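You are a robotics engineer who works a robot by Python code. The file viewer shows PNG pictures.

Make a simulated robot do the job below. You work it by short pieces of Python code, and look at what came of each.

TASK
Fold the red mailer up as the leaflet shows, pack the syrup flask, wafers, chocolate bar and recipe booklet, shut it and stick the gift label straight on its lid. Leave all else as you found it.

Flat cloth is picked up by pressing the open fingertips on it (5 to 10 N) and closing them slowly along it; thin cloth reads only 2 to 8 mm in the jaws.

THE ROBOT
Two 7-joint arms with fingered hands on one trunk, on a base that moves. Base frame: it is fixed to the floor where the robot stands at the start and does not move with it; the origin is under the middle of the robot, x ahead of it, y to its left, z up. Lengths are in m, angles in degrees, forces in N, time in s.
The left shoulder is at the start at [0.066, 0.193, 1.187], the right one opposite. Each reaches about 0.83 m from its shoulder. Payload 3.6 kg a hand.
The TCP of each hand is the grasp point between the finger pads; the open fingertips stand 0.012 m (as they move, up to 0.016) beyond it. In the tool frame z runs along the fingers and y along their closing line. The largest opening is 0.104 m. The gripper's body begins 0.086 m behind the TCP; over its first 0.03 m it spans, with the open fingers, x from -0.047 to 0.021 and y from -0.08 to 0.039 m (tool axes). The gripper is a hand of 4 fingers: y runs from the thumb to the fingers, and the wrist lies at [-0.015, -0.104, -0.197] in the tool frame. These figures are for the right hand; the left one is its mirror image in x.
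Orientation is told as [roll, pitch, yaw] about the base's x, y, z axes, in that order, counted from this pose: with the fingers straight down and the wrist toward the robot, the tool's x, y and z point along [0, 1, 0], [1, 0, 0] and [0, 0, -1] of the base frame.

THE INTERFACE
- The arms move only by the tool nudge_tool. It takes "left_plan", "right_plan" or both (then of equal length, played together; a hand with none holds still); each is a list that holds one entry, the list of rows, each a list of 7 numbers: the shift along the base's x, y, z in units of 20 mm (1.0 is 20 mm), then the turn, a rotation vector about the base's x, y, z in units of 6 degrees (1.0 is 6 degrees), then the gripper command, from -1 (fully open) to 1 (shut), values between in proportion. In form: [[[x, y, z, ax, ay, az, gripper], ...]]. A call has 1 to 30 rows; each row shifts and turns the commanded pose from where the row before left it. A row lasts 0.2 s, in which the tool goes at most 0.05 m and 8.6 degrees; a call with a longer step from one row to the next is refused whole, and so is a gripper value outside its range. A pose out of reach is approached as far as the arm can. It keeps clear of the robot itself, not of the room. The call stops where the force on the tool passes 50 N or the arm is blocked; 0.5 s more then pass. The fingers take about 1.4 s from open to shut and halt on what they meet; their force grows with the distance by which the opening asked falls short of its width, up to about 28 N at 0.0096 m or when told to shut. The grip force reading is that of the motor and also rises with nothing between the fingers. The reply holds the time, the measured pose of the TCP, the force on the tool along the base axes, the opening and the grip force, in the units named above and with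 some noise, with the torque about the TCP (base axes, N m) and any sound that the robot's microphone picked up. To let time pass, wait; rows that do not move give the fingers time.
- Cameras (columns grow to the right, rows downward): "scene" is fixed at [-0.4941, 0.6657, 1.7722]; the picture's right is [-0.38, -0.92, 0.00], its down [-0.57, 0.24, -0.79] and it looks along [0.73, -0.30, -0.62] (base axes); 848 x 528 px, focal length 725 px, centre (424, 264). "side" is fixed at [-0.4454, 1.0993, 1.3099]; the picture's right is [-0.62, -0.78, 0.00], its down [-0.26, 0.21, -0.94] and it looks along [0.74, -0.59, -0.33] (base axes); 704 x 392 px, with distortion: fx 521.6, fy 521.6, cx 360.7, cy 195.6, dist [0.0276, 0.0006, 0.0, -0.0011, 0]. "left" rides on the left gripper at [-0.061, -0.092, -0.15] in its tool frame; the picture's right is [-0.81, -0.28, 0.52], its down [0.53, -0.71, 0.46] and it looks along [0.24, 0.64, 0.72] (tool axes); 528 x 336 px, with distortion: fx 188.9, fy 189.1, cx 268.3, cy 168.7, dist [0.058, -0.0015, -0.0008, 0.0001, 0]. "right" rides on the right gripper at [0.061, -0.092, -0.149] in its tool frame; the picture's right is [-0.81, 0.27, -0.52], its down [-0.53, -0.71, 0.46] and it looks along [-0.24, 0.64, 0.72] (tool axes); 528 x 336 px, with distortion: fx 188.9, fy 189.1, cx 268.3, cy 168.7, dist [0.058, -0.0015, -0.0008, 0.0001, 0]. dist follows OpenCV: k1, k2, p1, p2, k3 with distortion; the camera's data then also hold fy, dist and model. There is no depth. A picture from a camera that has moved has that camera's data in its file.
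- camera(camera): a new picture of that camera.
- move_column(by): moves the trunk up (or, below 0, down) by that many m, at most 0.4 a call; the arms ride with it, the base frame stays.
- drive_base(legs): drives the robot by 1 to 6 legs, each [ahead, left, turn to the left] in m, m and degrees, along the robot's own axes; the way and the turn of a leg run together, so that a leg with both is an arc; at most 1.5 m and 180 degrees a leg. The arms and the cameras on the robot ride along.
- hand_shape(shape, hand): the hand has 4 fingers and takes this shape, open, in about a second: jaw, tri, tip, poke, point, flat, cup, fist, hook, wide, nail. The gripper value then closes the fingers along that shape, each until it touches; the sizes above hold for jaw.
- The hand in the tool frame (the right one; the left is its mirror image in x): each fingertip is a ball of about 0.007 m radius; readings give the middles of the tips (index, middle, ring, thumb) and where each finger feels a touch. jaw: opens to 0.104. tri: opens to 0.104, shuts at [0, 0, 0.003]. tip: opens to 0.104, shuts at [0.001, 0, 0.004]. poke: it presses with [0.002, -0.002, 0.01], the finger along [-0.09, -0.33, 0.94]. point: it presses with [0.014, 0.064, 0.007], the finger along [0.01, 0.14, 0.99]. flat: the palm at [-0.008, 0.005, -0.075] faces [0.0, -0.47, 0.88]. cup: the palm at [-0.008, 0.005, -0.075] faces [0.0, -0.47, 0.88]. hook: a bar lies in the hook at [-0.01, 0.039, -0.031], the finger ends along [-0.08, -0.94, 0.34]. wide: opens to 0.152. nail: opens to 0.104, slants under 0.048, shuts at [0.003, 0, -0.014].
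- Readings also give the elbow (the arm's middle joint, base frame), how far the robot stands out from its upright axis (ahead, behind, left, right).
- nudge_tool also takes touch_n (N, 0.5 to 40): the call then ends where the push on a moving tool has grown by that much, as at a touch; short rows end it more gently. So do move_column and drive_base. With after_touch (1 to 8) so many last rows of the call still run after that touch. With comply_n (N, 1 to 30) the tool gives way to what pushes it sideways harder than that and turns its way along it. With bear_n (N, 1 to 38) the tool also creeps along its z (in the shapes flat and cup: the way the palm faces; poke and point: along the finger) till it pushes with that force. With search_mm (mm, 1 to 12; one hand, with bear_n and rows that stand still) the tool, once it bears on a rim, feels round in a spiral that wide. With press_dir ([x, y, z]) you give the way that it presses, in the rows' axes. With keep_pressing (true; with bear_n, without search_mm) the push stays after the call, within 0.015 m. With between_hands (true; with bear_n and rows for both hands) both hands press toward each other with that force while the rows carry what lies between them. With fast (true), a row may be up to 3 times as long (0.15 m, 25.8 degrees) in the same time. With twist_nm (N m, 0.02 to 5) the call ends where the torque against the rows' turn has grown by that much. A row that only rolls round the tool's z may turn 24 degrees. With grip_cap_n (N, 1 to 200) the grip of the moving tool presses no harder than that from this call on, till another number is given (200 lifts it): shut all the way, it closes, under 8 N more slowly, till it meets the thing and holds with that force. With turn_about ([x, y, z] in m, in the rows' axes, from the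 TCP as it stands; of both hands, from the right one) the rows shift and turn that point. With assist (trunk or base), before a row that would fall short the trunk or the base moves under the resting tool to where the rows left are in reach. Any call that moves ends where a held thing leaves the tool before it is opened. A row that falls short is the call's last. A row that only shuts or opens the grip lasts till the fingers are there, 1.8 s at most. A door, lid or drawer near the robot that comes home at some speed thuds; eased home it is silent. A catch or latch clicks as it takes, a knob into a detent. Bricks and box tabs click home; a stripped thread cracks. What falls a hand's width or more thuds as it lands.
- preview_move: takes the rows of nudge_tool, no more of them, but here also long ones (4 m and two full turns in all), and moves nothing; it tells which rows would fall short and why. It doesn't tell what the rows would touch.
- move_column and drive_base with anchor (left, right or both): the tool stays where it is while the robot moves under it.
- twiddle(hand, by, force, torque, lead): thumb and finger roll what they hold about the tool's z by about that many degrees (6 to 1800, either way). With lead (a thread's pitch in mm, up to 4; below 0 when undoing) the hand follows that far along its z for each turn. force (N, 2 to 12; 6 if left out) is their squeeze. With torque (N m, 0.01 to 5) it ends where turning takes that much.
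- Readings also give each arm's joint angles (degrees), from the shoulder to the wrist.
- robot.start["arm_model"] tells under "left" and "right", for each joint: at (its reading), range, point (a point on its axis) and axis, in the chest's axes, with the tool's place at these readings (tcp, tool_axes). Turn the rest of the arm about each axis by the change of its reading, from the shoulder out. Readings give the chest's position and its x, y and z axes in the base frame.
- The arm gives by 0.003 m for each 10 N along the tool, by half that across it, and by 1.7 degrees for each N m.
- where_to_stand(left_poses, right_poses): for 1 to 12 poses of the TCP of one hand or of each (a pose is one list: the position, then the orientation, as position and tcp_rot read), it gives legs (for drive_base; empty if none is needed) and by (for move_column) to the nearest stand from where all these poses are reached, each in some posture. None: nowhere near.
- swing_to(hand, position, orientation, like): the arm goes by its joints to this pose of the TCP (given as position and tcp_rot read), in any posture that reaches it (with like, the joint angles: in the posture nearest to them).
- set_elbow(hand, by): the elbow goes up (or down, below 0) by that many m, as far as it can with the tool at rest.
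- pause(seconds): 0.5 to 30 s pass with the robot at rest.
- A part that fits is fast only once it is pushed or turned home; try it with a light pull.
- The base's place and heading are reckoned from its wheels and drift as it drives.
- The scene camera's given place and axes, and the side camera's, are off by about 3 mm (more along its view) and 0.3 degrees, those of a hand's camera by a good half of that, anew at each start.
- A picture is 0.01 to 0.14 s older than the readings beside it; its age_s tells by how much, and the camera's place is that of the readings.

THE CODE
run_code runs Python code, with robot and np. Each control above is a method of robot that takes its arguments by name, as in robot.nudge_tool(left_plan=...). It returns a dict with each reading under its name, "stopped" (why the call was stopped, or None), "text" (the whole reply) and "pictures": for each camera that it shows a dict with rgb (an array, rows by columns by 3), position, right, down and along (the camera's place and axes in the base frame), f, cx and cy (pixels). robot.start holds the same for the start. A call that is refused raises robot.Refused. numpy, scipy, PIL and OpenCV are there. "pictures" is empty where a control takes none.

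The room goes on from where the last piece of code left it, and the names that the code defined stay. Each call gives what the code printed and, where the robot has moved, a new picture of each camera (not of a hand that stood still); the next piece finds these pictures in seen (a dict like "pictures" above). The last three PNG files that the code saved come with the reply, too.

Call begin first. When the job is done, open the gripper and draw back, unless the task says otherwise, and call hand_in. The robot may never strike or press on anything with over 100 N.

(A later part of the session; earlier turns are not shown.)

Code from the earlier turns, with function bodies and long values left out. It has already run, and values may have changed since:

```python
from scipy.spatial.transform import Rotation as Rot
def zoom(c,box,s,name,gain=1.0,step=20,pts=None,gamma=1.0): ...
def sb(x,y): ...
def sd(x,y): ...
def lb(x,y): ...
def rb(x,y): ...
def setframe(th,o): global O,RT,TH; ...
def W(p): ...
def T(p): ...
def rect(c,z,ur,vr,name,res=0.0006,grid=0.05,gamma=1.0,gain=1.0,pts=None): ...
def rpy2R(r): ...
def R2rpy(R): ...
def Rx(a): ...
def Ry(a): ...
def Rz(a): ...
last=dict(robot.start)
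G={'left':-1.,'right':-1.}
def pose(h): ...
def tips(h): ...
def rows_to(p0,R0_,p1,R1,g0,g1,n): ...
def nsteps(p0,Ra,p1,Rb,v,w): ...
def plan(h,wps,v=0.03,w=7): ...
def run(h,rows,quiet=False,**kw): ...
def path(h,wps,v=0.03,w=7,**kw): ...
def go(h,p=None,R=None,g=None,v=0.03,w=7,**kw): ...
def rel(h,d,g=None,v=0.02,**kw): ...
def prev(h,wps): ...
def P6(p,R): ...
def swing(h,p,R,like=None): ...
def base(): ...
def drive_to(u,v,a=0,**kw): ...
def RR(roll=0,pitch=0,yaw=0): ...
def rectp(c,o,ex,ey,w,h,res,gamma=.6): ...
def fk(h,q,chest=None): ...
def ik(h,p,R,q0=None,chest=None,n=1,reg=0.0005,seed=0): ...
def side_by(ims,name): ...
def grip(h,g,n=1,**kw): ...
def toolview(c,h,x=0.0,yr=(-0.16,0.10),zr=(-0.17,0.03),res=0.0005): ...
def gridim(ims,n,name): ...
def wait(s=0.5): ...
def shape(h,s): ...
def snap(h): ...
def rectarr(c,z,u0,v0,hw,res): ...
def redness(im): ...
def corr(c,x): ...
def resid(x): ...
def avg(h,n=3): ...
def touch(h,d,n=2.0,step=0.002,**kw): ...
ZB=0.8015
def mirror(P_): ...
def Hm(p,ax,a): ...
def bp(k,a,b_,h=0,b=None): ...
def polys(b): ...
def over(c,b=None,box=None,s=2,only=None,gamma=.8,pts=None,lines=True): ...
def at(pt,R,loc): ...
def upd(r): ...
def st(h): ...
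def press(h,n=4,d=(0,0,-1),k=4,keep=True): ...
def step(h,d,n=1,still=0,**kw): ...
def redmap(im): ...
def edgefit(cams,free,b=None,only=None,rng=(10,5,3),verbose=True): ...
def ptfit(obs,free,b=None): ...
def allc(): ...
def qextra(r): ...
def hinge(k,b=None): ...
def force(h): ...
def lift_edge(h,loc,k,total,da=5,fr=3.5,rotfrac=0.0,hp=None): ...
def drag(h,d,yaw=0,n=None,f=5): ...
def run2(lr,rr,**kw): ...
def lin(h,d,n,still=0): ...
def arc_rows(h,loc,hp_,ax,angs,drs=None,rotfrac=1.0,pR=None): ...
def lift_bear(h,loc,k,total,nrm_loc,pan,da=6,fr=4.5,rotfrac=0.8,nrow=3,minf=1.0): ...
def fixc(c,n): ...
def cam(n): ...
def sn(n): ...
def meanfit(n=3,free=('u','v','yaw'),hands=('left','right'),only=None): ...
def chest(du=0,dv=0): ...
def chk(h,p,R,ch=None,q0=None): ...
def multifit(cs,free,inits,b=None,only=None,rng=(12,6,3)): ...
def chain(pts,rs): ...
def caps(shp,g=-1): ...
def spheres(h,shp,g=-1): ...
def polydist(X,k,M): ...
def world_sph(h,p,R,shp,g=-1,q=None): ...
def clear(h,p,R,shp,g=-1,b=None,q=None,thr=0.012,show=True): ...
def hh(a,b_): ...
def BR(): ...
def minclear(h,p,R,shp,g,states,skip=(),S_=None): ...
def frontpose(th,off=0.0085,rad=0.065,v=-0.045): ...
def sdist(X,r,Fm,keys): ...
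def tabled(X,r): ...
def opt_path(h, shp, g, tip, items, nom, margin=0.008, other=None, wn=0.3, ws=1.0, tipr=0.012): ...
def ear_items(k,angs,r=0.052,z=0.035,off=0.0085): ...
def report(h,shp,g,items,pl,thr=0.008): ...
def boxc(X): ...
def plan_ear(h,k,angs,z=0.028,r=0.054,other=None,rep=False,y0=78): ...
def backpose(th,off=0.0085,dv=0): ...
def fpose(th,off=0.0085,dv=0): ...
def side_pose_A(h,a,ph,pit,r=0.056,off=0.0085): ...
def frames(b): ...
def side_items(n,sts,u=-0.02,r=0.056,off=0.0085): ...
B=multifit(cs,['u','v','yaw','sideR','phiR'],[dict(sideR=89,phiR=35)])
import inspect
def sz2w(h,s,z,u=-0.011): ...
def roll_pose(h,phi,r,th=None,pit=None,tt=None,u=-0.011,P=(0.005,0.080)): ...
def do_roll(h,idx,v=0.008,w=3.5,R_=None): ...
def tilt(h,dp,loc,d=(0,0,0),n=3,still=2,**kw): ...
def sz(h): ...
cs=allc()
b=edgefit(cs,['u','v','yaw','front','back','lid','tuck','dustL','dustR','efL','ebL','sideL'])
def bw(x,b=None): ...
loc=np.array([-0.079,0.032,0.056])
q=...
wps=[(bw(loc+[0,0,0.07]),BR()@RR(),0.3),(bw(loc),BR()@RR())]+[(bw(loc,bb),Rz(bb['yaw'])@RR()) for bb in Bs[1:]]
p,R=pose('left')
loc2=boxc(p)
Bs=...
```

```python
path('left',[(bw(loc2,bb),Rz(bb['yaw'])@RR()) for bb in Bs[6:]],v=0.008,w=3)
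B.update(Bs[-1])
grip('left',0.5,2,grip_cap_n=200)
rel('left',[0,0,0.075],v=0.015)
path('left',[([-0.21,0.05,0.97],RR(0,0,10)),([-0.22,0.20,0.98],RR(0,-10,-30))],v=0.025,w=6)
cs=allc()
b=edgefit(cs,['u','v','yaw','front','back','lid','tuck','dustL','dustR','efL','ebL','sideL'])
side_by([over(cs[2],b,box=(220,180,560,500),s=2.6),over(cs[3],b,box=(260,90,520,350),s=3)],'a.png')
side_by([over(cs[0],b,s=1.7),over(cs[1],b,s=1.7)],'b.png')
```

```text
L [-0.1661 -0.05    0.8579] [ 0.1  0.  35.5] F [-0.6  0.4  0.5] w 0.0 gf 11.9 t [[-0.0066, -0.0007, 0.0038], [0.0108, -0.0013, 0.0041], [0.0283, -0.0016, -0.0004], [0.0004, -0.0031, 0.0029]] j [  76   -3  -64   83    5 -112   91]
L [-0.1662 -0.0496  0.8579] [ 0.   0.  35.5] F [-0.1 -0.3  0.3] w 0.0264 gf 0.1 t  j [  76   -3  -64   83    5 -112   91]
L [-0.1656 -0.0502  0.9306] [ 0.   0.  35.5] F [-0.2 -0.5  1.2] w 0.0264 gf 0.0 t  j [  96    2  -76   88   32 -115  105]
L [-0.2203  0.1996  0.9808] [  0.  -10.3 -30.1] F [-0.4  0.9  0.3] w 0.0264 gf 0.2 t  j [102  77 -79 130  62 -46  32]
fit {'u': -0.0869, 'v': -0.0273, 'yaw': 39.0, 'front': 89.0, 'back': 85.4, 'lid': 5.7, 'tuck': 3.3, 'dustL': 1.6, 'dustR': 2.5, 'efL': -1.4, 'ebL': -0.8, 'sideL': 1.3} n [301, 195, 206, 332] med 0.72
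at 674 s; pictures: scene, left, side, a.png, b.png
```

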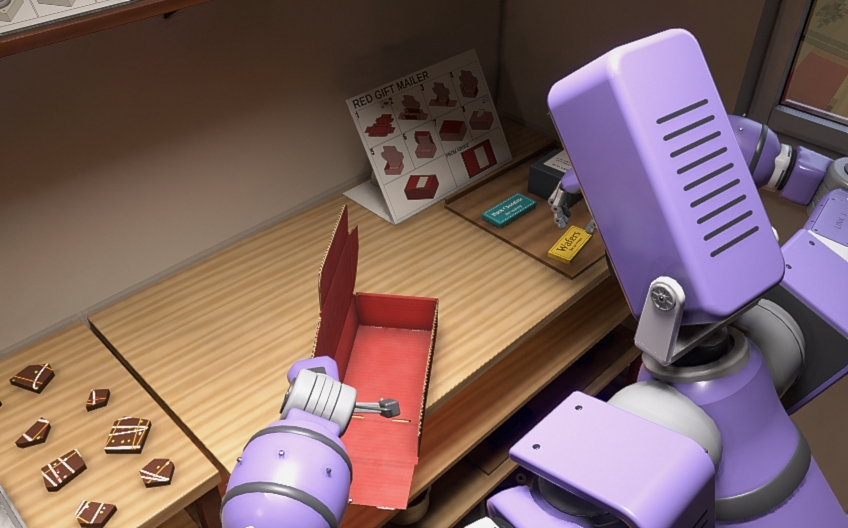

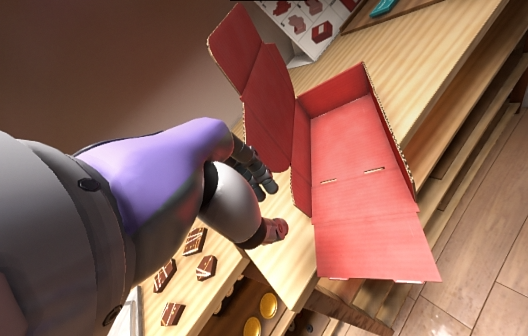

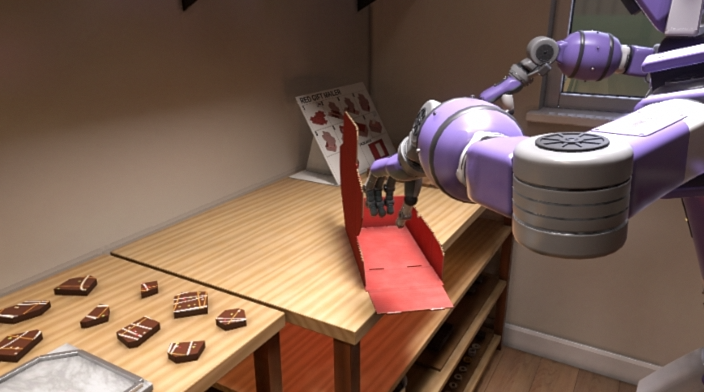

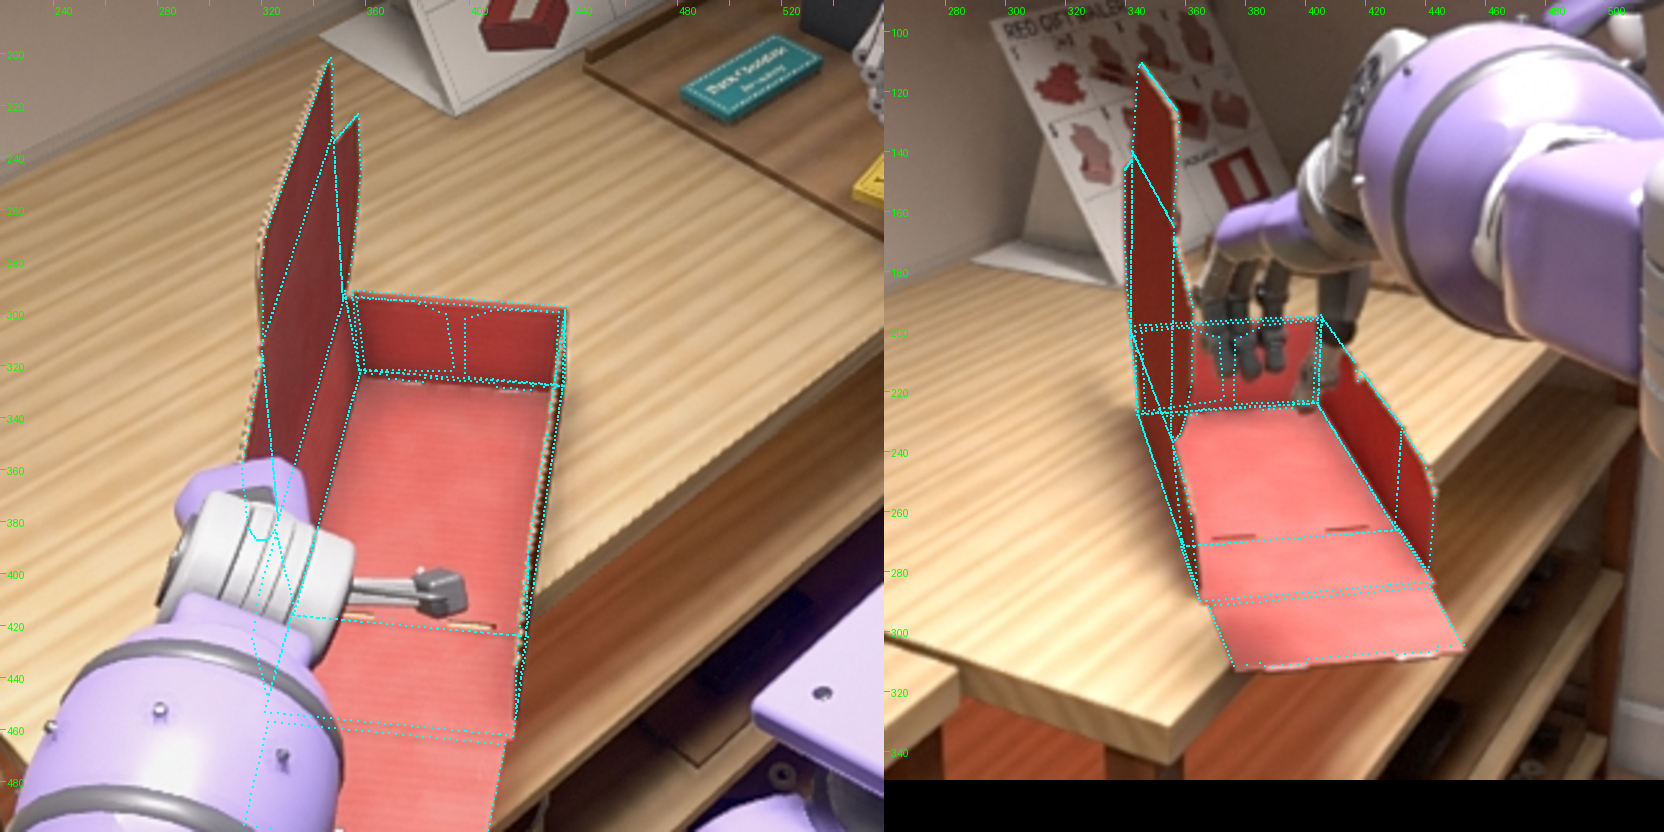

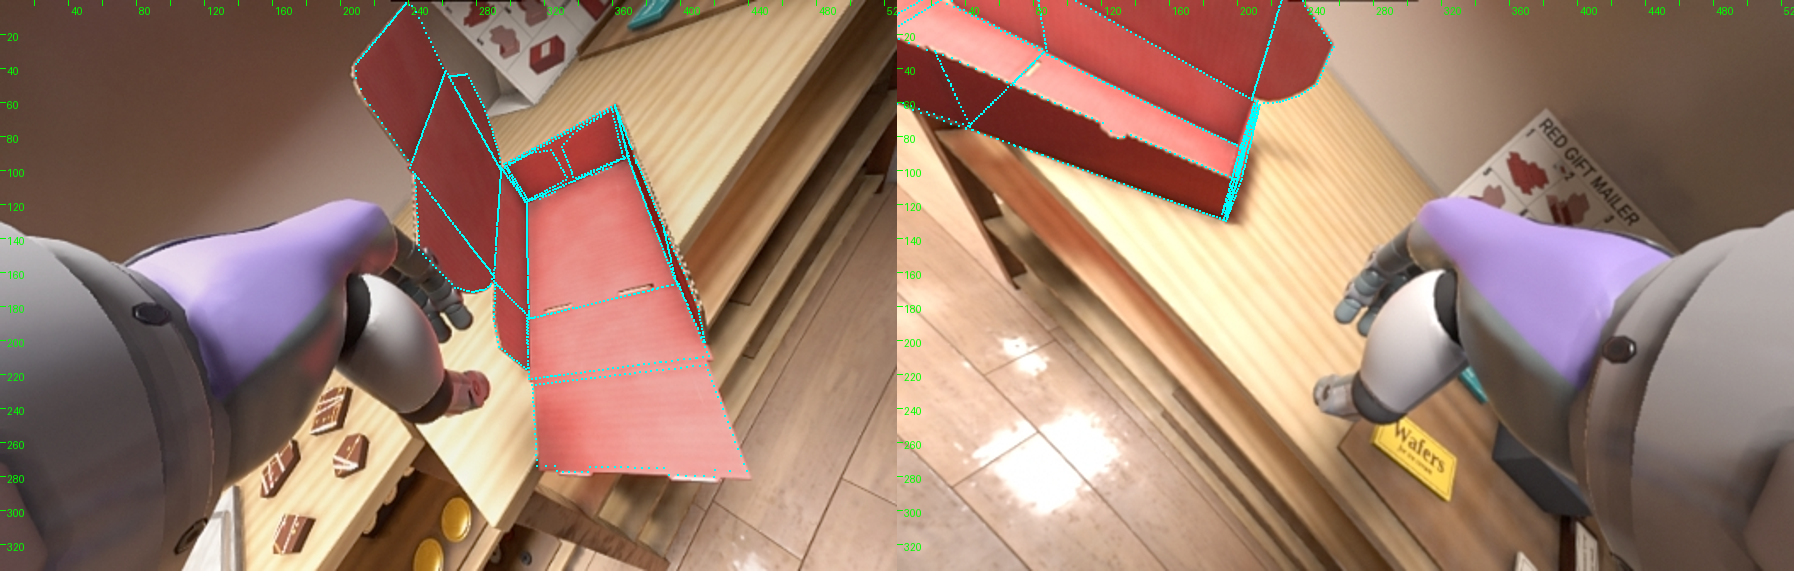

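```python
B.update(b); B.update(sideL=0.,phiL=0.,efL=0.,ebL=0.)
Rh=BR()@RR(); ph=bw([0.0135,-0.044,0.0133])
qr=chk('right',ph,Rh); clear('right',ph,Rh,'jaw',0.1,q=qr,thr=0.02)
clear('right',bw([-0.005,-0.044,0.06]),Rh,'jaw',0.1,q=qr,thr=0.02)
oth=world_sph('right',ph,Rh,'jaw',0.1,qr)
plb=plan_ear('left','ebL',[-12,0,20,40,60,80,100,115,131],other=oth[:2],rep=True)
plf=plan_ear('left','efL',[-12,0,20,40,60,80,100,115,131],other=oth[:2],rep=True)
```

```text
right [-0.0487 -0.053   0.8148] [ 0.  0. 39.] err 0.000 [ 94.  25. -83.  66.  70. -42.   4.] marg 48 elb [-0.35 -0.3   1.08]
     base:1@(6,30,4) table:3@(6,30,4) back:15@(6,41,-33)
     
-12 [   0.  -33. -110.] left [-0.1191  0.2185  0.7952] [  0. -33. -71.] err 0.000 [ 84.  43. -86.  45. -12.  62.  65.] marg 42 elb [-0.42  0.39  1.05]
     ebL:0@(-14,61,1)
0 [   0.  -33. -110.] left [-0.1295  0.2139  0.7961] [  0. -33. -71.] err 0.000 [ 73.  44. -64.  51. -31.  62.  74.] marg 49 elb [-0.44  0.39  1.03]
     ebL:1@(-14,61,1)
20 [   0.  -33. -105.] left [-0.1489  0.2011  0.7976] [  0. -33. -66.] err 0.000 [ 66.  50. -60.  68. -32.  49.  78.] marg 65 elb [-0.48  0.42  1.03]
     ebL:1@(-14,61,1)
40 [   0.  -33. -100.] left [-0.163   0.1837  0.799 ] [ -0. -33. -61.] err 0.000 [ 62.  54. -61.  79. -30.  36.  79.] marg 64 elb [-0.5   0.44  1.03]
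     ebL:2@(-14,61,1)
60 [  0. -33. -95.] left [-0.171   0.1636  0.8002] [  0. -33. -56.] err 0.000 [ 61.  56. -63.  88. -28.  24.  80.] marg 56 elb [-0.51  0.44  1.03]
     ebL:2@(-14,61,1)
80 [  0. -33. -88.] left [-0.1736  0.1425  0.8009] [  0. -33. -49.] err 0.000 [ 63.  57. -70.  96. -15.  10.  70.] marg 48 elb [-0.51  0.44  1.04]
     ebL:2@(-14,61,1)
100 [  0. -33. -82.] left [-0.1697  0.1228  0.8012] [  0. -33. -43.] err 0.000 [ 55.  54. -61. 100.  48.  -3.   4.] marg 43 elb [-0.52  0.43  1.01]
     ebL:2@(-14,61,1)
115 [  0. -33. -77.] left [-0.1632  0.1104  0.801 ] [ -0. -33. -38.] err 0.000 [ 42.  44. -42. 102.  42. -14.   1.] marg 41 elb [-0.54  0.4   0.96]
     ebL:2@(-14,61,1)
131 [  0. -33. -71.] left [-0.1536  0.1001  0.8005] [  0. -33. -32.] err 0.000 [ 40.  39. -40. 103.  21. -18.  19.] marg 40 elb [-0.55  0.38  0.94]
     ebL:2@(-14,61,1)
-12 [ -7. -35. -67.] left [-0.3026  0.0808  0.7943] [  8. -37. -33.] err 0.000 [ 29.  52. -62. 125. -55. -38.  83.] marg 19 elb [-0.6   0.43  0.98]
     efL:0@(-14,61,1)
0 [ -6. -35. -68.] left [-0.2957  0.0905  0.7947] [  7. -37. -33.] err 0.000 [ 21.  50. -49. 124. -50. -30.  76.] marg 19 elb [-0.63  0.42  0.97]
     efL:1@(-14,61,1)
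20 [ -6. -34. -71.] left [-0.2794  0.1036  0.7954] [  7. -36. -35.] err 0.000 [ 14.  46. -35. 122. -31. -18.  56.] marg 21 elb [-0.65  0.41  0.96]
     efL:1@(-14,61,1)
40 [ -5. -34. -73.] left [-0.26    0.1107  0.7961] [  6. -36. -37.] err 0.000 [ 17.  45. -32. 119. -12. -14.  39.] marg 24 elb [-0.64  0.41  0.95]
     efL:2@(-14,61,1)
60 [ -5. -34. -75.] left [-0.2397  0.1113  0.7966] [  6. -35. -39.] err 0.000 [ 22.  46. -34. 116.   2. -13.  28.] marg 28 elb [-0.62  0.41  0.96]
     efL:2@(-14,61,1)
80 [ -4. -34. -77.] left [-0.2207  0.1054  0.797 ] [  5. -35. -41.] err 0.000 [ 27.  45. -35. 112.  22. -12.  10.] marg 31 elb [-0.6   0.4   0.95]
     efL:2@(-14,61,1)
100 [ -4. -34. -82.] left [-0.2031  0.0951  0.7974] [  5. -34. -46.] err 0.000 [ 37.  46. -43. 107.  40. -10.  -4.] marg 36 elb [-0.57  0.41  0.96]
     efL:2@(-14,61,1)
115 [ -4. -34. -87.] left [-0.1914  0.0853  0.7978] [  4. -34. -51.] err 0.000 [ 53.  51. -61. 103.  51.  -4.  -6.] marg 41 elb [-0.52  0.42  1.  ]
     efL:2@(-14,61,1)
131 [ -3. -34. -93.] left [-0.1825  0.0728  0.798 ] [  4. -34. -57.] err 0.000 [ 71.  51. -82.  98.  30.   4.  22.] marg 46 elb [-0.47  0.42  1.03]
     efL:2@(-14,61,1)
at 674 s; pictures: none, as the robot has not moved
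```

```python
path('right',[(bw([-0.08,-0.12,0.19]),Rh,0.1),(bw([-0.012,-0.044,0.15]),Rh),(bw([-0.008,-0.044,0.022]),Rh)],v=0.02,w=6)
touch('right',BR()@np.array([0.021,0,0]),n=1.5,step=0.002); print(boxc(pose('right')[0]))
touch('right',[0,0,-0.015],n=3); press('right',12); print(boxc(pose('right')[0]))
rel('left',[-0.02,0.06,0.0])
shape('left','point')
cs=allc()
b=edgefit(cs,['u','v','yaw','front','back','lid','tuck','efL','ebL'])
side_by([over(cs[0],b,s=1.7),over(cs[1],b,s=1.7)],'b.png')
```

```text
R [-0.0658 -0.0663  0.8237] [-0.1 -0.1 38.6] F [-0.1 -0.2 -0.5] w 0.046 gf 0.1 t  j [ 111   28 -113   74   81  -28   16]
R [-0.0492 -0.052   0.8225] [ 0.  -0.1 38.6] F [ 0.5 -0.2  0.8] w 0.046 gf 0.1 t  j [ 110   24 -112   68   87  -28   11]
[ 0.0137 -0.0428  0.021 ]
  >> stopped in row 7 (right hand): the force on the tool changed by as much as was asked; the commanded pose now lies on the row's line, as far along as the tool got
R [-0.0489 -0.0529  0.8159] [-0.1 -0.1 38.6] F [-0.1  0.6  0.4] w 0.0466 gf 0.0 t [None, [-0.0065, 0.029, 0.0122], None, None] j [ 109   24 -112   67   86  -28   10]
R [-0.0476 -0.0521  0.8141] [ 0.  -0.2 38.6] F [-0.8 -0.6  9.5] w 0.0476 gf 0.0 t [[0.0097, 0.0312, 0.0116], [-0.0066, 0.0286, 0.0122], None, [0.0032, -0.037, 0.0118]] j [ 109   24 -111   66   87  -28   10]
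[ 0.015  -0.0439  0.0126]
L [-0.2404  0.26    0.9814] [  0.  -10.2 -30.2] F [-0.3  0.3 -0.5] w 0.0264 gf 0.1 t  j [100  88 -79 129  74 -40  16]
point [[-0.0143, 0.0627, 0.0006], [0.009, -0.0069, -0.0582], [0.0251, -0.0102, -0.0619], [-0.018, 0.0319, -0.0278]] 0.096
fit {'u': -0.0873, 'v': -0.0282, 'yaw': 38.8, 'front': 90.6, 'back': 84.1, 'lid': 7.0, 'tuck': 3.7, 'efL': -1.4, 'ebL': -0.7} n [203, 50, 168, 289] med 0.61
at 690 s; pictures: scene, right, left, side, b.png
```

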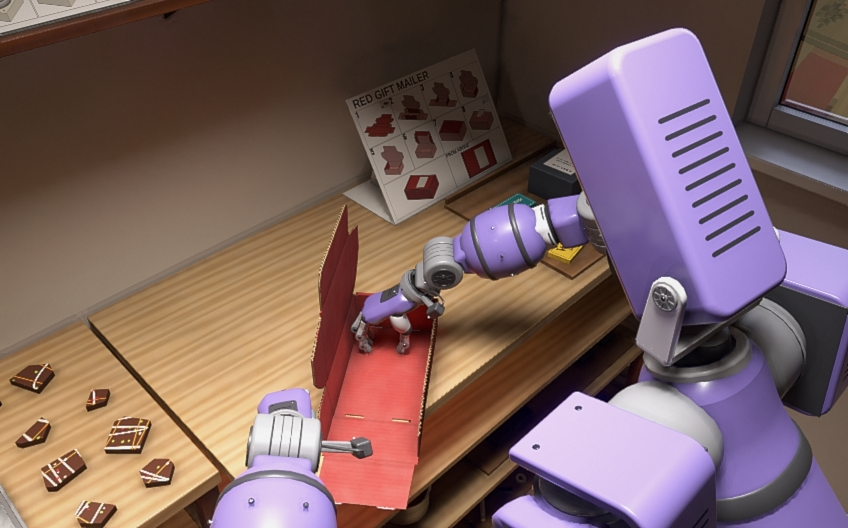

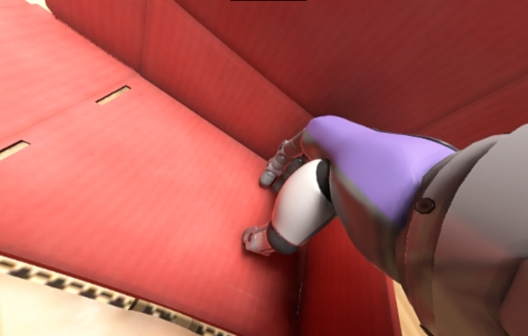

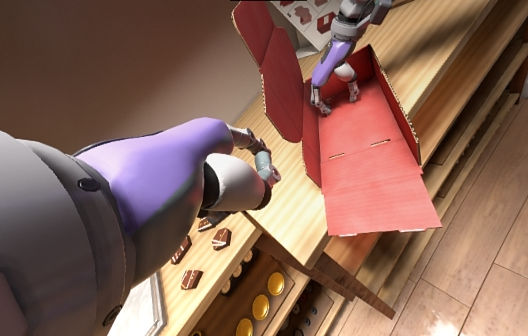

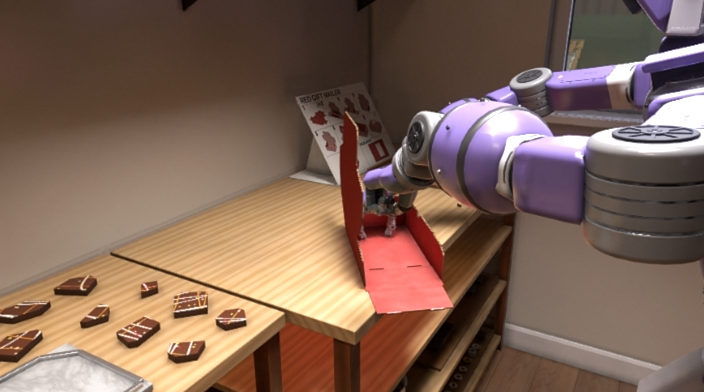

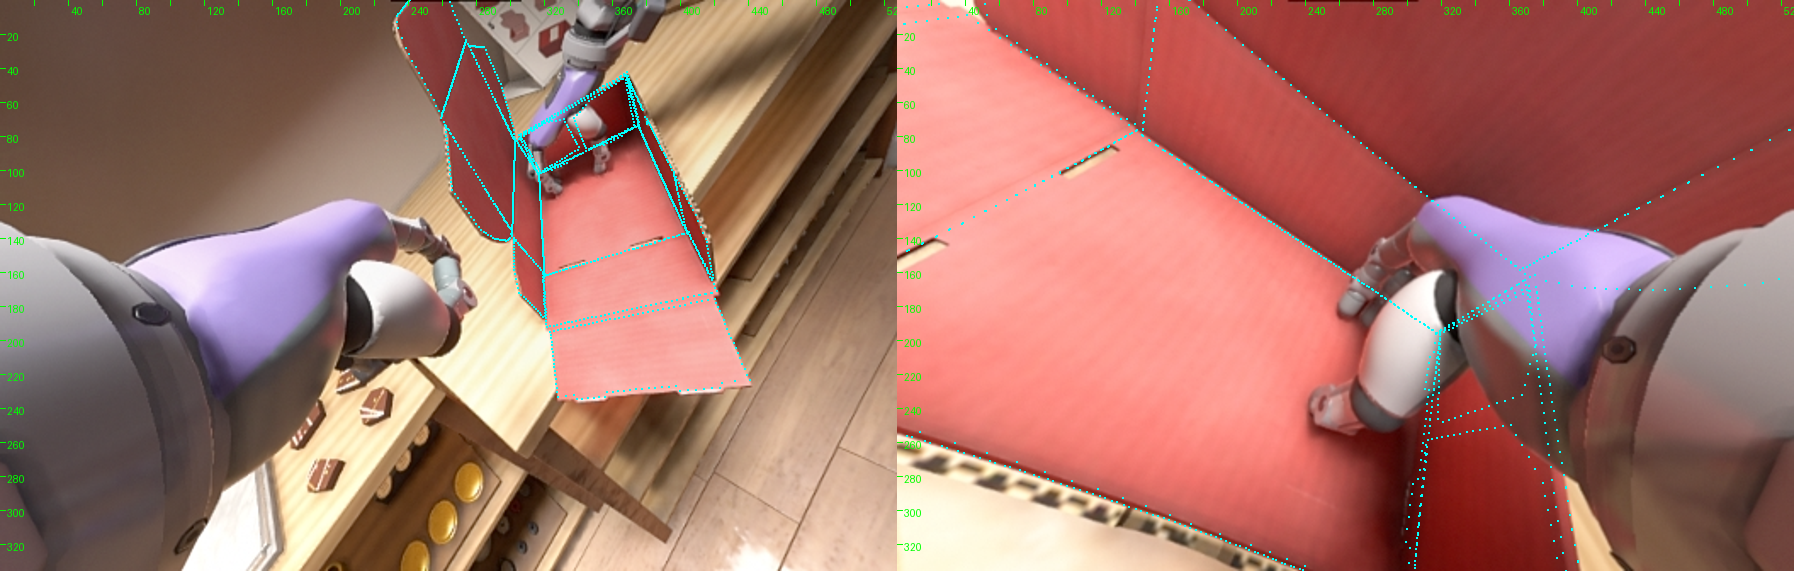

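```python
B.update(u=b['u'],v=b['v'],yaw=b['yaw'],back=85,front=89.5,lid=6)
oth=world_sph('right',*pose('right'),'jaw',0.1,np.array(last['right_joint angles']))
ang=[-14,0,15,30,45,60,75,90,105,118,131]
plb=plan_ear('left','ebL',ang,other=oth[:2])
p0,R0=plb[0]
pre=p0+BR()@np.array([0.0,0.04,0.05]); clear('left',pre,R0,'point',thr=0.03)
path('left',[(pre+[0,0.01,0.07],R0),(pre,R0),(p0,R0)],v=0.02,w=6)
for i in range(1,len(ang)):
    print(ang[i],end=' '); r=go('left',*plb[i],v=0.008,w=4)
    if r['stopped'] or np.linalg.norm(force('left'))>6: break
st('right')
cs=allc(); side_by([over(cs[0],s=1.7,lines=False),over(cs[1],s=1.7,lines=False)],'b.png')
```

```text
ebL:24@(-14,61,1)
L [-0.1135  0.2185  0.801 ] [-0.4 -1.9 -0.2] F [-4.7  2.2 14.7] w 0.0002 gf 0.1 t [[-0.0152, 0.069, 0.0033], None, None, None] j [ 88  50 -86  96  34 -51  64]
0 L [-0.1238  0.215   0.7973] [ 0.1 -0.9  1. ] F [ 3.1  5.6 16.6] w 0.0002 gf 0.0 t [[-0.013, 0.0739, -0.0019], None, None, None] j [ 88  50 -86  98  33 -54  66]
R [-0.0498 -0.0517  0.8135] [-0.1 -0.2 38.6] F [ 0.5 -1.1 12.1] w 0.0463 gf 0.1 t [[0.0101, 0.0321, 0.0122], [-0.0068, 0.0292, 0.0117], None, [0.0028, -0.0347, 0.012]] j [ 109   24 -111   66   87  -28    9]
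at 694 s; pictures: scene, left, side, b.png
```

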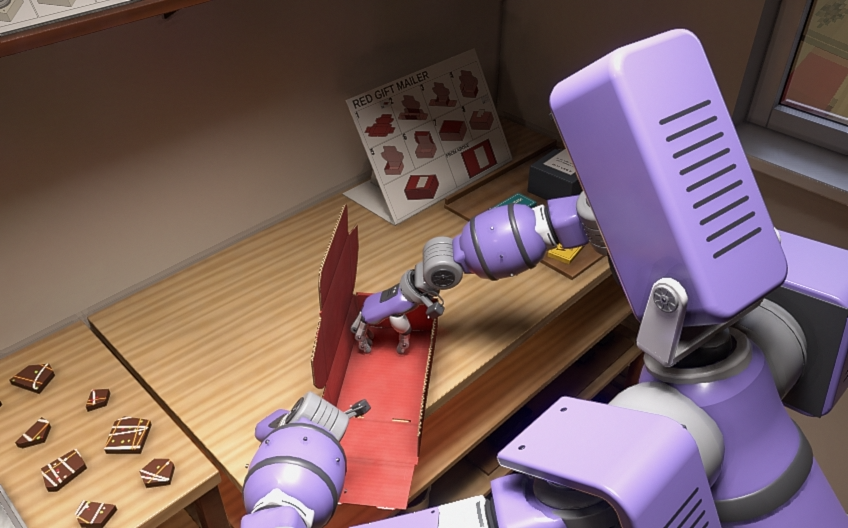

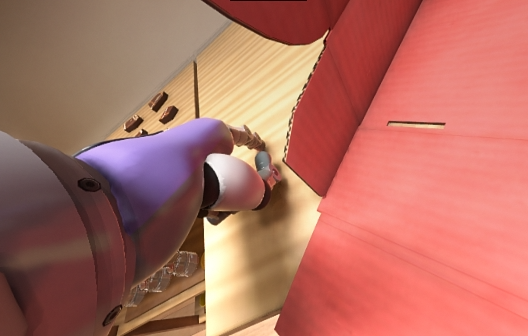

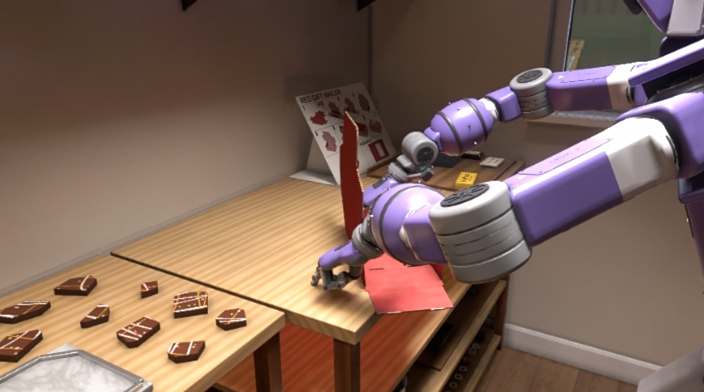

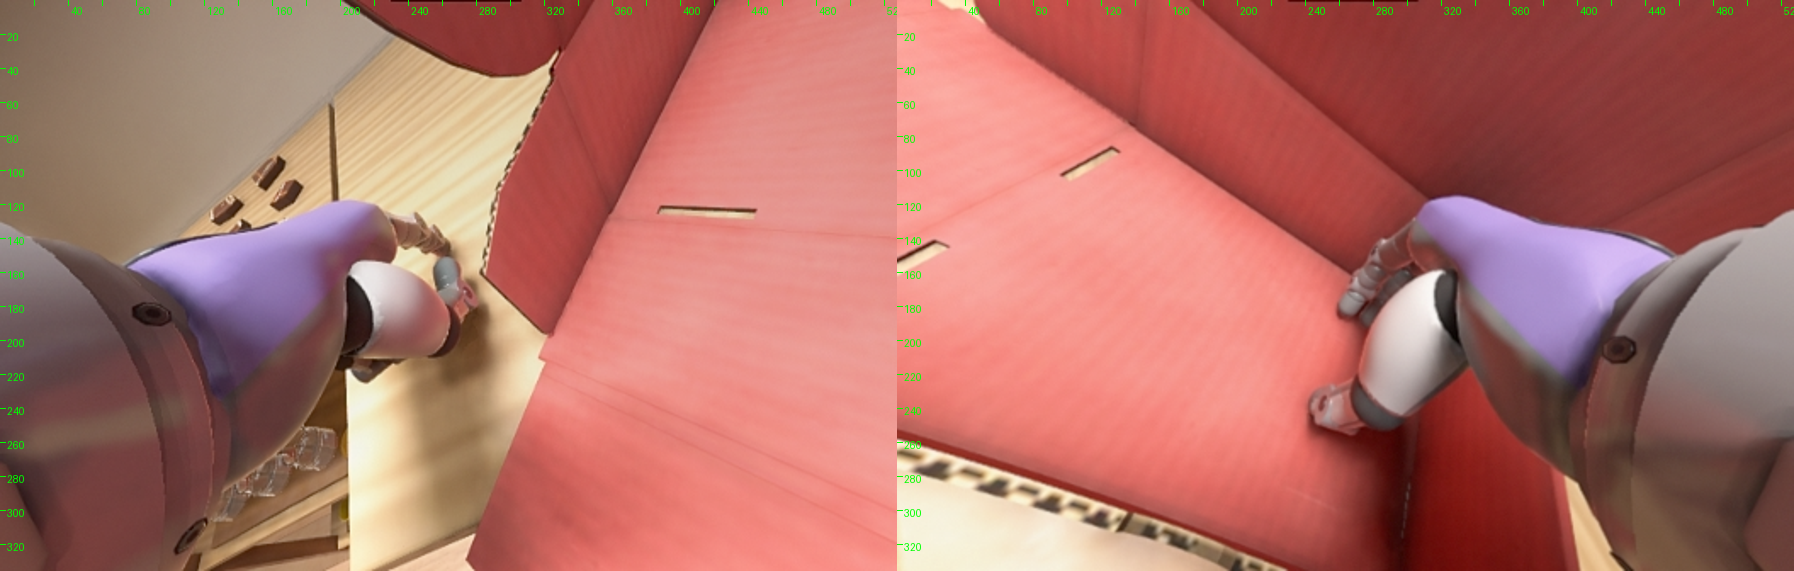

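```python
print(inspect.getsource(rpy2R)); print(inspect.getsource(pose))
R0=np.array([[0,1,0],[1,0,0],[0,0,-1.]])
st('left'); st('right'); print(G)
step('left',[0,0,0.06],6,1)
print(last['left_fingertips'])
# list of globals that helpers depend on
import types
used=set()
for n,f in list(globals().items()):
    if isinstance(f,types.FunctionType):
        def walk(c):
            used.update(c.co_names)
            for k in c.co_consts:
                if isinstance(k,types.CodeType): walk(k)
        if f.__globals__ is globals(): walk(f.__code__)
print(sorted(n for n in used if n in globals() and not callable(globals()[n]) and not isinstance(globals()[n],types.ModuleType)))
```

```text
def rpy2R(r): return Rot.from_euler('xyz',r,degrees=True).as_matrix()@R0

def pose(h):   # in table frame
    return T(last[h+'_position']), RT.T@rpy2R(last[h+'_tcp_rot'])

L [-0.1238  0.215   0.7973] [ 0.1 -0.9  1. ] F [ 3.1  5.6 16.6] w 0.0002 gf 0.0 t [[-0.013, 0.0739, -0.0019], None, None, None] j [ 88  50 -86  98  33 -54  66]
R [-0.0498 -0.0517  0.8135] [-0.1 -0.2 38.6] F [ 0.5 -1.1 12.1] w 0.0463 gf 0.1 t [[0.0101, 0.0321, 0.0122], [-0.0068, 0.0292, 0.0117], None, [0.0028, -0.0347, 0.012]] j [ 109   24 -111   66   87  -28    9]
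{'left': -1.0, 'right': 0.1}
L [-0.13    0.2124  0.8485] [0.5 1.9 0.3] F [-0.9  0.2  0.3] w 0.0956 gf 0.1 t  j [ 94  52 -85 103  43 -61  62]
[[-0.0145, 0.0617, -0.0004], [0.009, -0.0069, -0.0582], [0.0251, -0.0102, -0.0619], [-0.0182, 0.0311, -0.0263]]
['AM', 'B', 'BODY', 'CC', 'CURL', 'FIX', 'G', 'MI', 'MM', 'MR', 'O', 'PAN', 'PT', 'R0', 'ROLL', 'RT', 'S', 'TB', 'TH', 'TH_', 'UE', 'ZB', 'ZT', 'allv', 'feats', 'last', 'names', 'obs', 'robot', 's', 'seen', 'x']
at 696 s; pictures: scene, left, side
```

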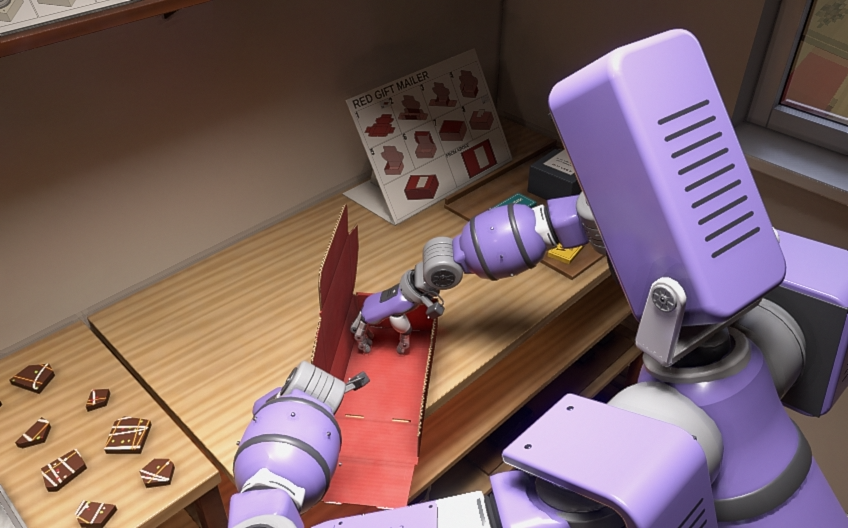

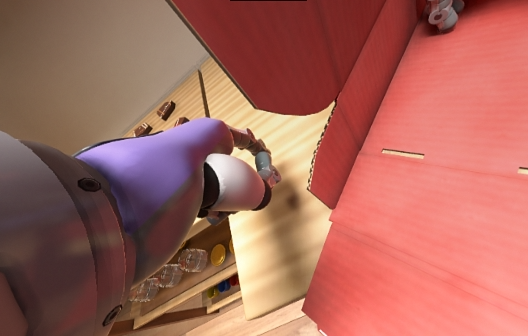

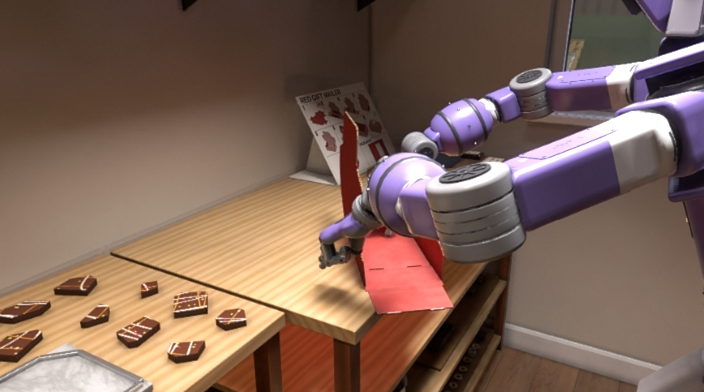

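```python
_R00=np.array([[0,1,0],[1,0,0],[0,0,-1.]])
def rpy2R(r): return Rot.from_euler('xyz',r,degrees=True).as_matrix()@_R00
def R2rpy(R): return Rot.from_matrix(R@_R00.T).as_euler('xyz',degrees=True)
oth=world_sph('right',*pose('right'),'jaw',0.1,np.array(last['right_joint angles']))
plb=plan_ear('left','ebL',ang,other=oth[:2])
pa,Ra=plb[0]; print(pa,R2rpy(Ra))
pre=pa+BR()@np.array([0.0,0.04,0.05])
path('left',[([-0.16,0.25,0.90],RR(0,0,-5)),(pre+[0,0.01,0.05],Ra),(pre,Ra)],v=0.02,w=6)
cs=allc()
b=edgefit(cs,['u','v','yaw','back','ebL']); over(cs[0],b,s=2).save('a.png')
```

```text
[-0.1162  0.218   0.7942] [ -0.8369 -33.5324 -71.7632]
L [-0.1418  0.2491  0.8443] [ -0.6 -33.7 -71.9] F [-0.2 -0.3  0. ] w 0.0956 gf 0.1 t  j [ 72  50 -55  57 143 -68 -99]
fit {'u': -0.087, 'v': -0.0287, 'yaw': 38.7, 'back': 84.5, 'ebL': -1.2} n [137, 37, 181, 222] med 1.00
at 700 s; pictures: scene, left, side, a.png
```

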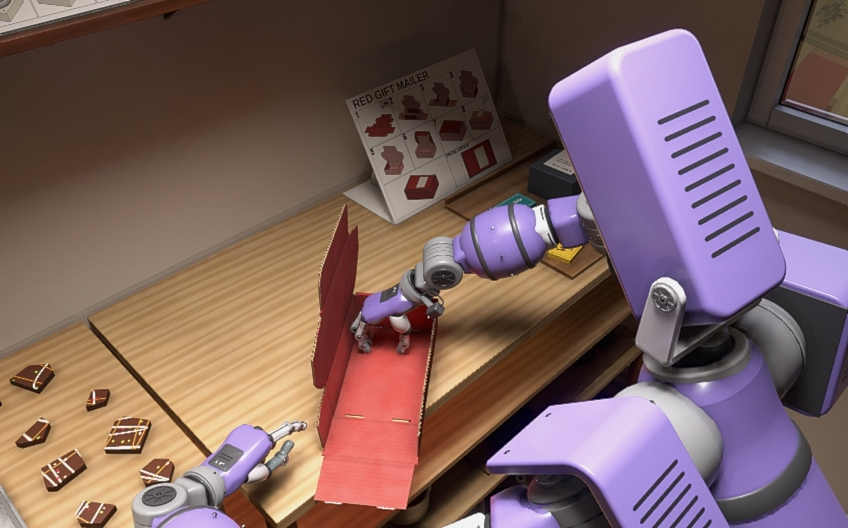

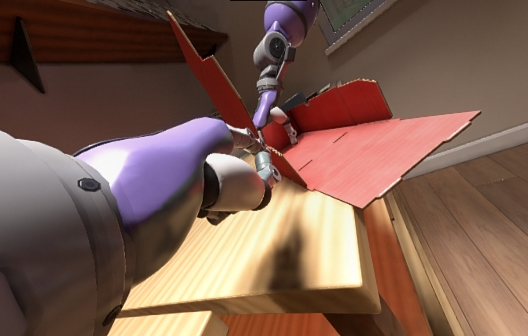

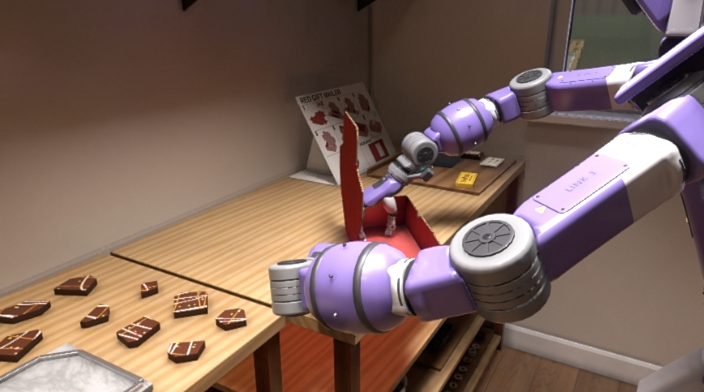

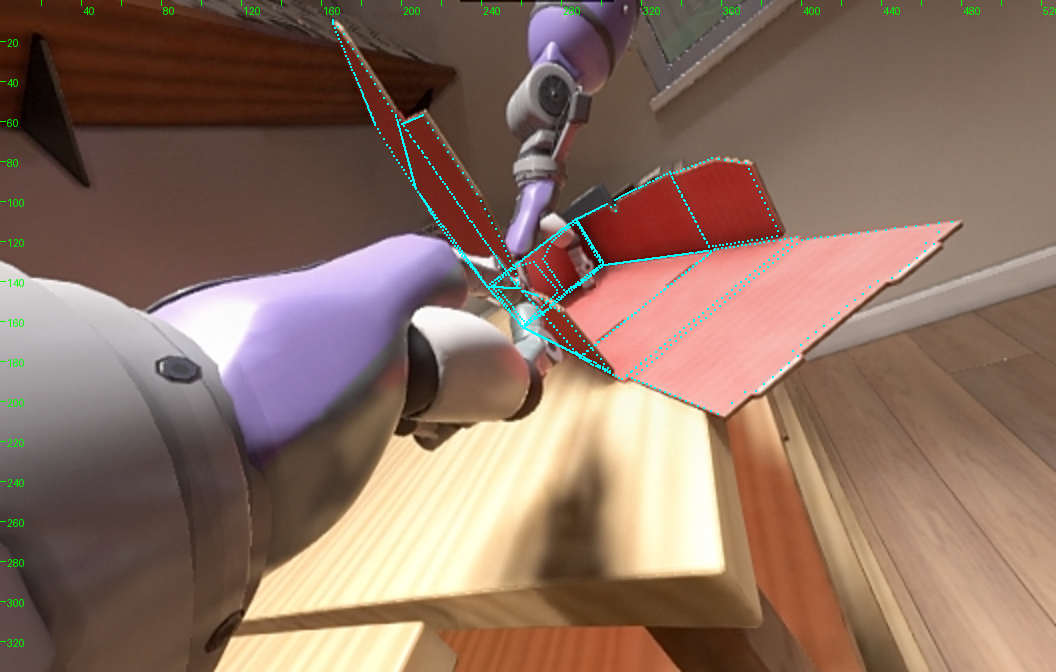

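```python
print(robot.preview_move(left_plan=[plan('left',plb,0.03,8)])['text'])
go('left',pa,Ra,v=0.012)
for i in range(1,len(ang)):
    print(ang[i],end=' '); r=go('left',*plb[i],v=0.008,w=4)
    if r['stopped'] or np.linalg.norm(force('left'))>6: break
st('right')
cs=allc(); side_by([over(cs[0],s=1.7,lines=False),over(cs[1],s=1.7,lines=False)],'b.png')
```

```text
every row is in reach
left fingertips at the last pose, as now bent (base frame): [[0.321, 0.441, 0.835], [0.237, 0.482, 0.845], [0.235, 0.498, 0.847], [0.28, 0.445, 0.839]]
L [-0.1154  0.2193  0.7946] [ -1.  -33.4 -71.9] F [0.8 0.6 0.8] w 0.0956 gf 0.0 t  j [  75   37  -55   38  140  -71 -106]
0 L [-0.1294  0.2112  0.7946] [ -0.6 -33.6 -71.5] F [-0.3 -0.2 -0.6] w 0.0956 gf 0.0 t  j [  70   41  -54   48  140  -66 -104]
15 L [-0.1432  0.2043  0.7968] [ -0.8 -33.1 -68.2] F [0.4 1.2 0.1] w 0.0002 gf 0.1 t [[-0.0174, 0.0688, 0.0055], None, None, None] j [  66   46  -53   61  140  -57 -100]
30 L [-0.1559  0.1915  0.7989] [ -0.8 -33.2 -63.9] F [ 1.5  0.9 -0.7] w 0.0959 gf 0.0 t [[-0.0185, 0.0675, 0.005], None, None, None] j [ 60  50 -52  72 141 -47 -97]
45 L [-0.1657  0.1792  0.7985] [ -0.7 -33.6 -60.5] F [ 0.4  0.7 -0.3] w 0.0002 gf 0.1 t [[-0.0179, 0.0692, 0.0049], None, None, None] j [ 56  52 -51  80 140 -38 -94]
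60 L [-0.1701  0.1625  0.8006] [ -0.9 -33.3 -56.7] F [-0.1  0.7 -0.5] w 0.0002 gf 0.1 t [[-0.0181, 0.0688, 0.0048], None, None, None] j [ 55  53 -52  86 138 -30 -90]
75 L [-0.1727  0.1475  0.8008] [ -0.3 -33.3 -51.6] F [-1.4  1.2  2.1] w 0.096 gf 0.1 t [[-0.0184, 0.0668, 0.0054], None, None, None] j [ 54  54 -55  93 136 -18 -86]
90 L [-0.1713  0.1316  0.8006] [ -0.3 -33.  -46.7] F [-0.2  0.7  0.4] w 0.096 gf 0.0 t [[-0.0101, 0.0698, 0.0055], None, None, None] j [ 57  55 -62  97 133  -7 -80]
105 L [-0.1681  0.1188  0.8022] [ -0.4 -33.3 -41.6] F [-1.8  0.3 -0.1] w 0.096 gf 0.0 t [[-0.0101, 0.0693, 0.0057], None, None, None] j [ 63  55 -72 101 133   5 -76]
118 L [-0.1605  0.1078  0.8012] [ -0.6 -32.8 -36.9] F [-0.8  0.1  0.6] w 0.0 gf 0.0 t [[-0.0096, 0.0703, 0.0052], None, None, None] j [ 70  54 -82 102 140  15 -78]
131 L [-0.153   0.1005  0.7994] [ -0.  -33.2 -33. ] F [-0.9  1.1  0.5] w 0.0961 gf 0.0 t [[-0.0103, 0.0677, 0.0048], None, None, None] j [ 72  52 -85 102 143  22 -80]
R [-0.0492 -0.0525  0.8142] [-0.  -0.5 38.6] F [-0.5 -1.7 12.8] w 0.0457 gf 0.1 t [[0.0096, 0.0328, 0.0126], None, None, [0.0044, -0.0353, 0.012]] j [ 109   24 -111   66   87  -28   10]
at 711 s; pictures: scene, left, side, b.png
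```

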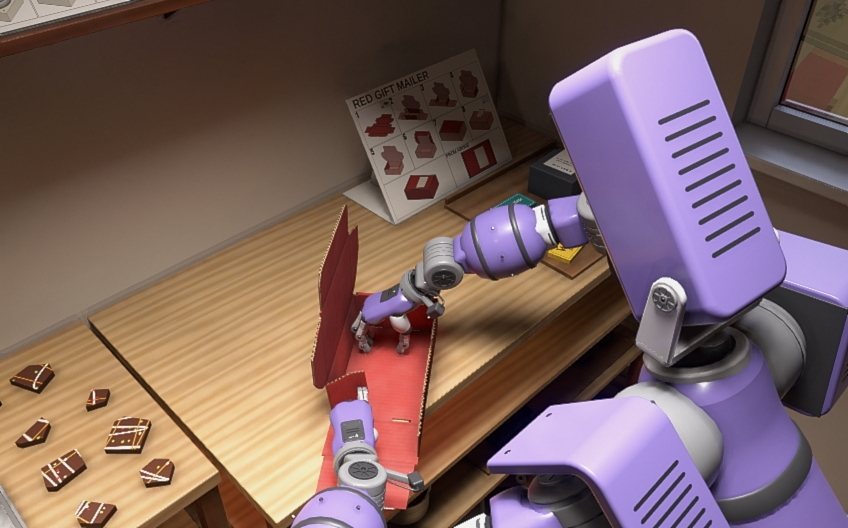

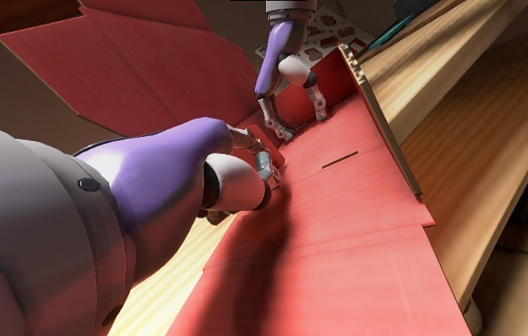

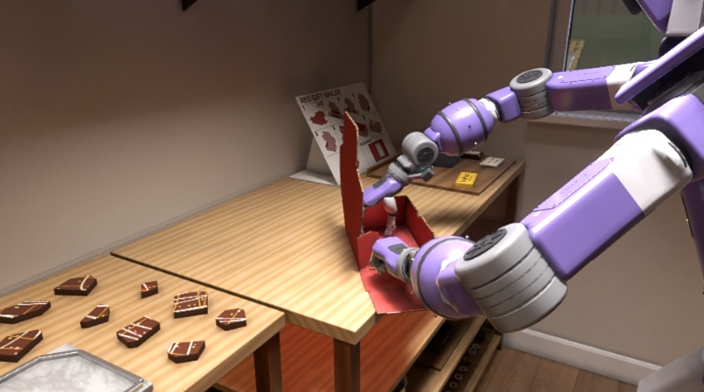

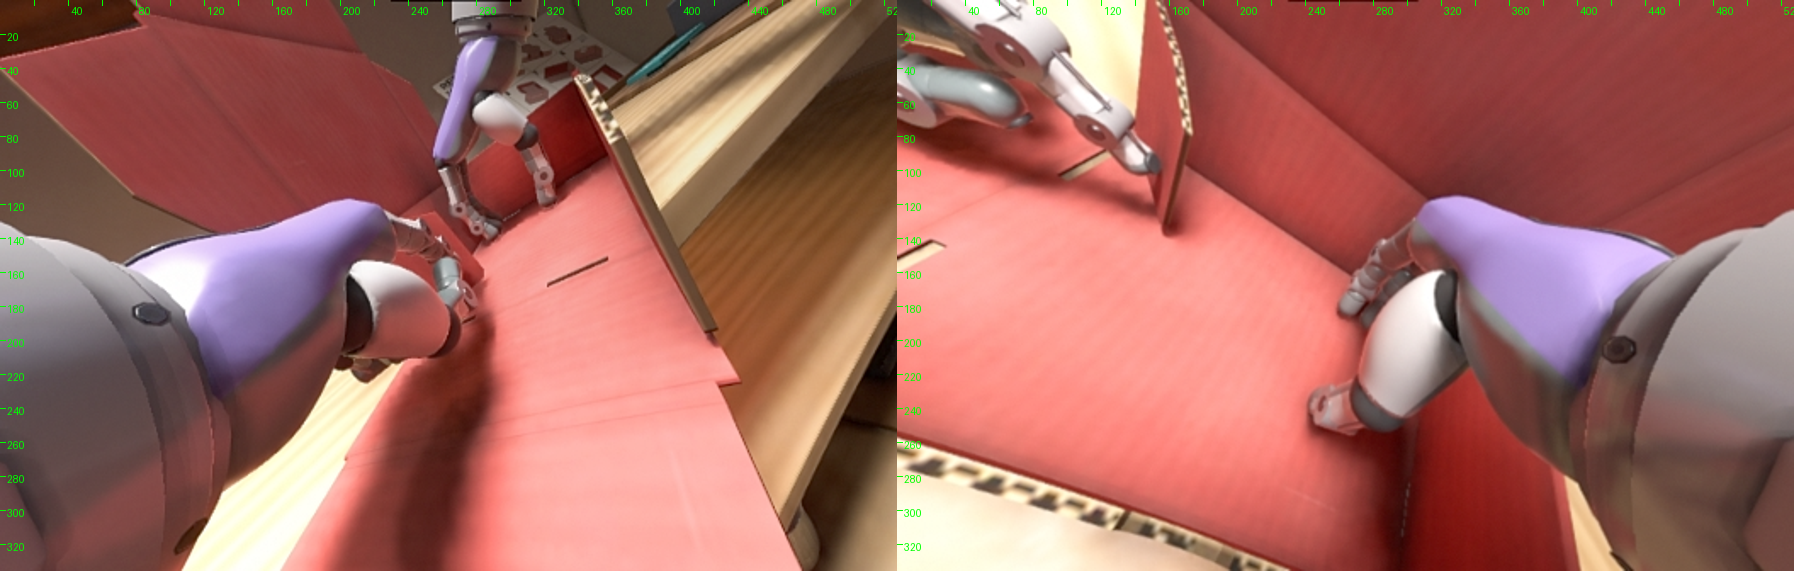

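```python
path('left',[plb[i] for i in (9,8,7,6)],v=0.012,w=5)
B['ebL']=90
plf=plan_ear('left','efL',ang,other=oth[:2])
pa,Ra=plf[0]; pc,Rc=pose('left')
w1=pc+BR()@np.array([-0.01,0.03,0.10]); w2=pa+BR()@np.array([0,0.03,0.10]); w3=pa+BR()@np.array([-0.005,0.03,0.0])
for p_,R_ in[(pc+BR()@np.array([-0.005,0.015,0.05]),Rc),(w1,Rc),((w1+w2)/2,Ra),(w2,Ra),((w2+w3)/2,Ra),(w3,Ra)]: clear('left',p_,R_,'point',thr=0.03)
path('left',[(w1,Rc),(w2,Ra),(w3,Ra)],v=0.02,w=6)
cs=allc()
b=edgefit(cs,['u','v','yaw','back','front','efL','ebL']); side_by([over(cs[0],b,s=1.7),over(cs[1],b,s=1.7)],'b.png')
```

```text
L [-0.1736  0.1464  0.8022] [ -0.5 -32.9 -51.4] F [ 0.5 -0.1 -0.2] w 0.0 gf 0.0 t  j [ 52  54 -53  94 130 -19 -81]
     
     
     
     
     efL:23@(-14,61,1)
     efL:20@(-14,61,1) inL:28@(26,-4,-40) sideL:29@(-14,61,1)
  >> left hand out of reach, approached as far as the arm can: row 13 (row 13: joint 4 at its end (1 is at the shoulder); short by 0.013 m and 2.0 degrees)
L [-0.3099  0.1074  0.893 ] [  7.1 -36.8 -34.1] F [-0.1 -1.7  0.5] w 0.0 gf 0.1 t  j [  87   68 -116  144  134   56  -84]
fit {'u': -0.0886, 'v': -0.0266, 'yaw': 38.8, 'back': 85.0, 'front': 88.7, 'efL': -4.7, 'ebL': 88.9} n [255, 27, 183, 303] med 0.69
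at 716 s; pictures: scene, left, side, b.png
```

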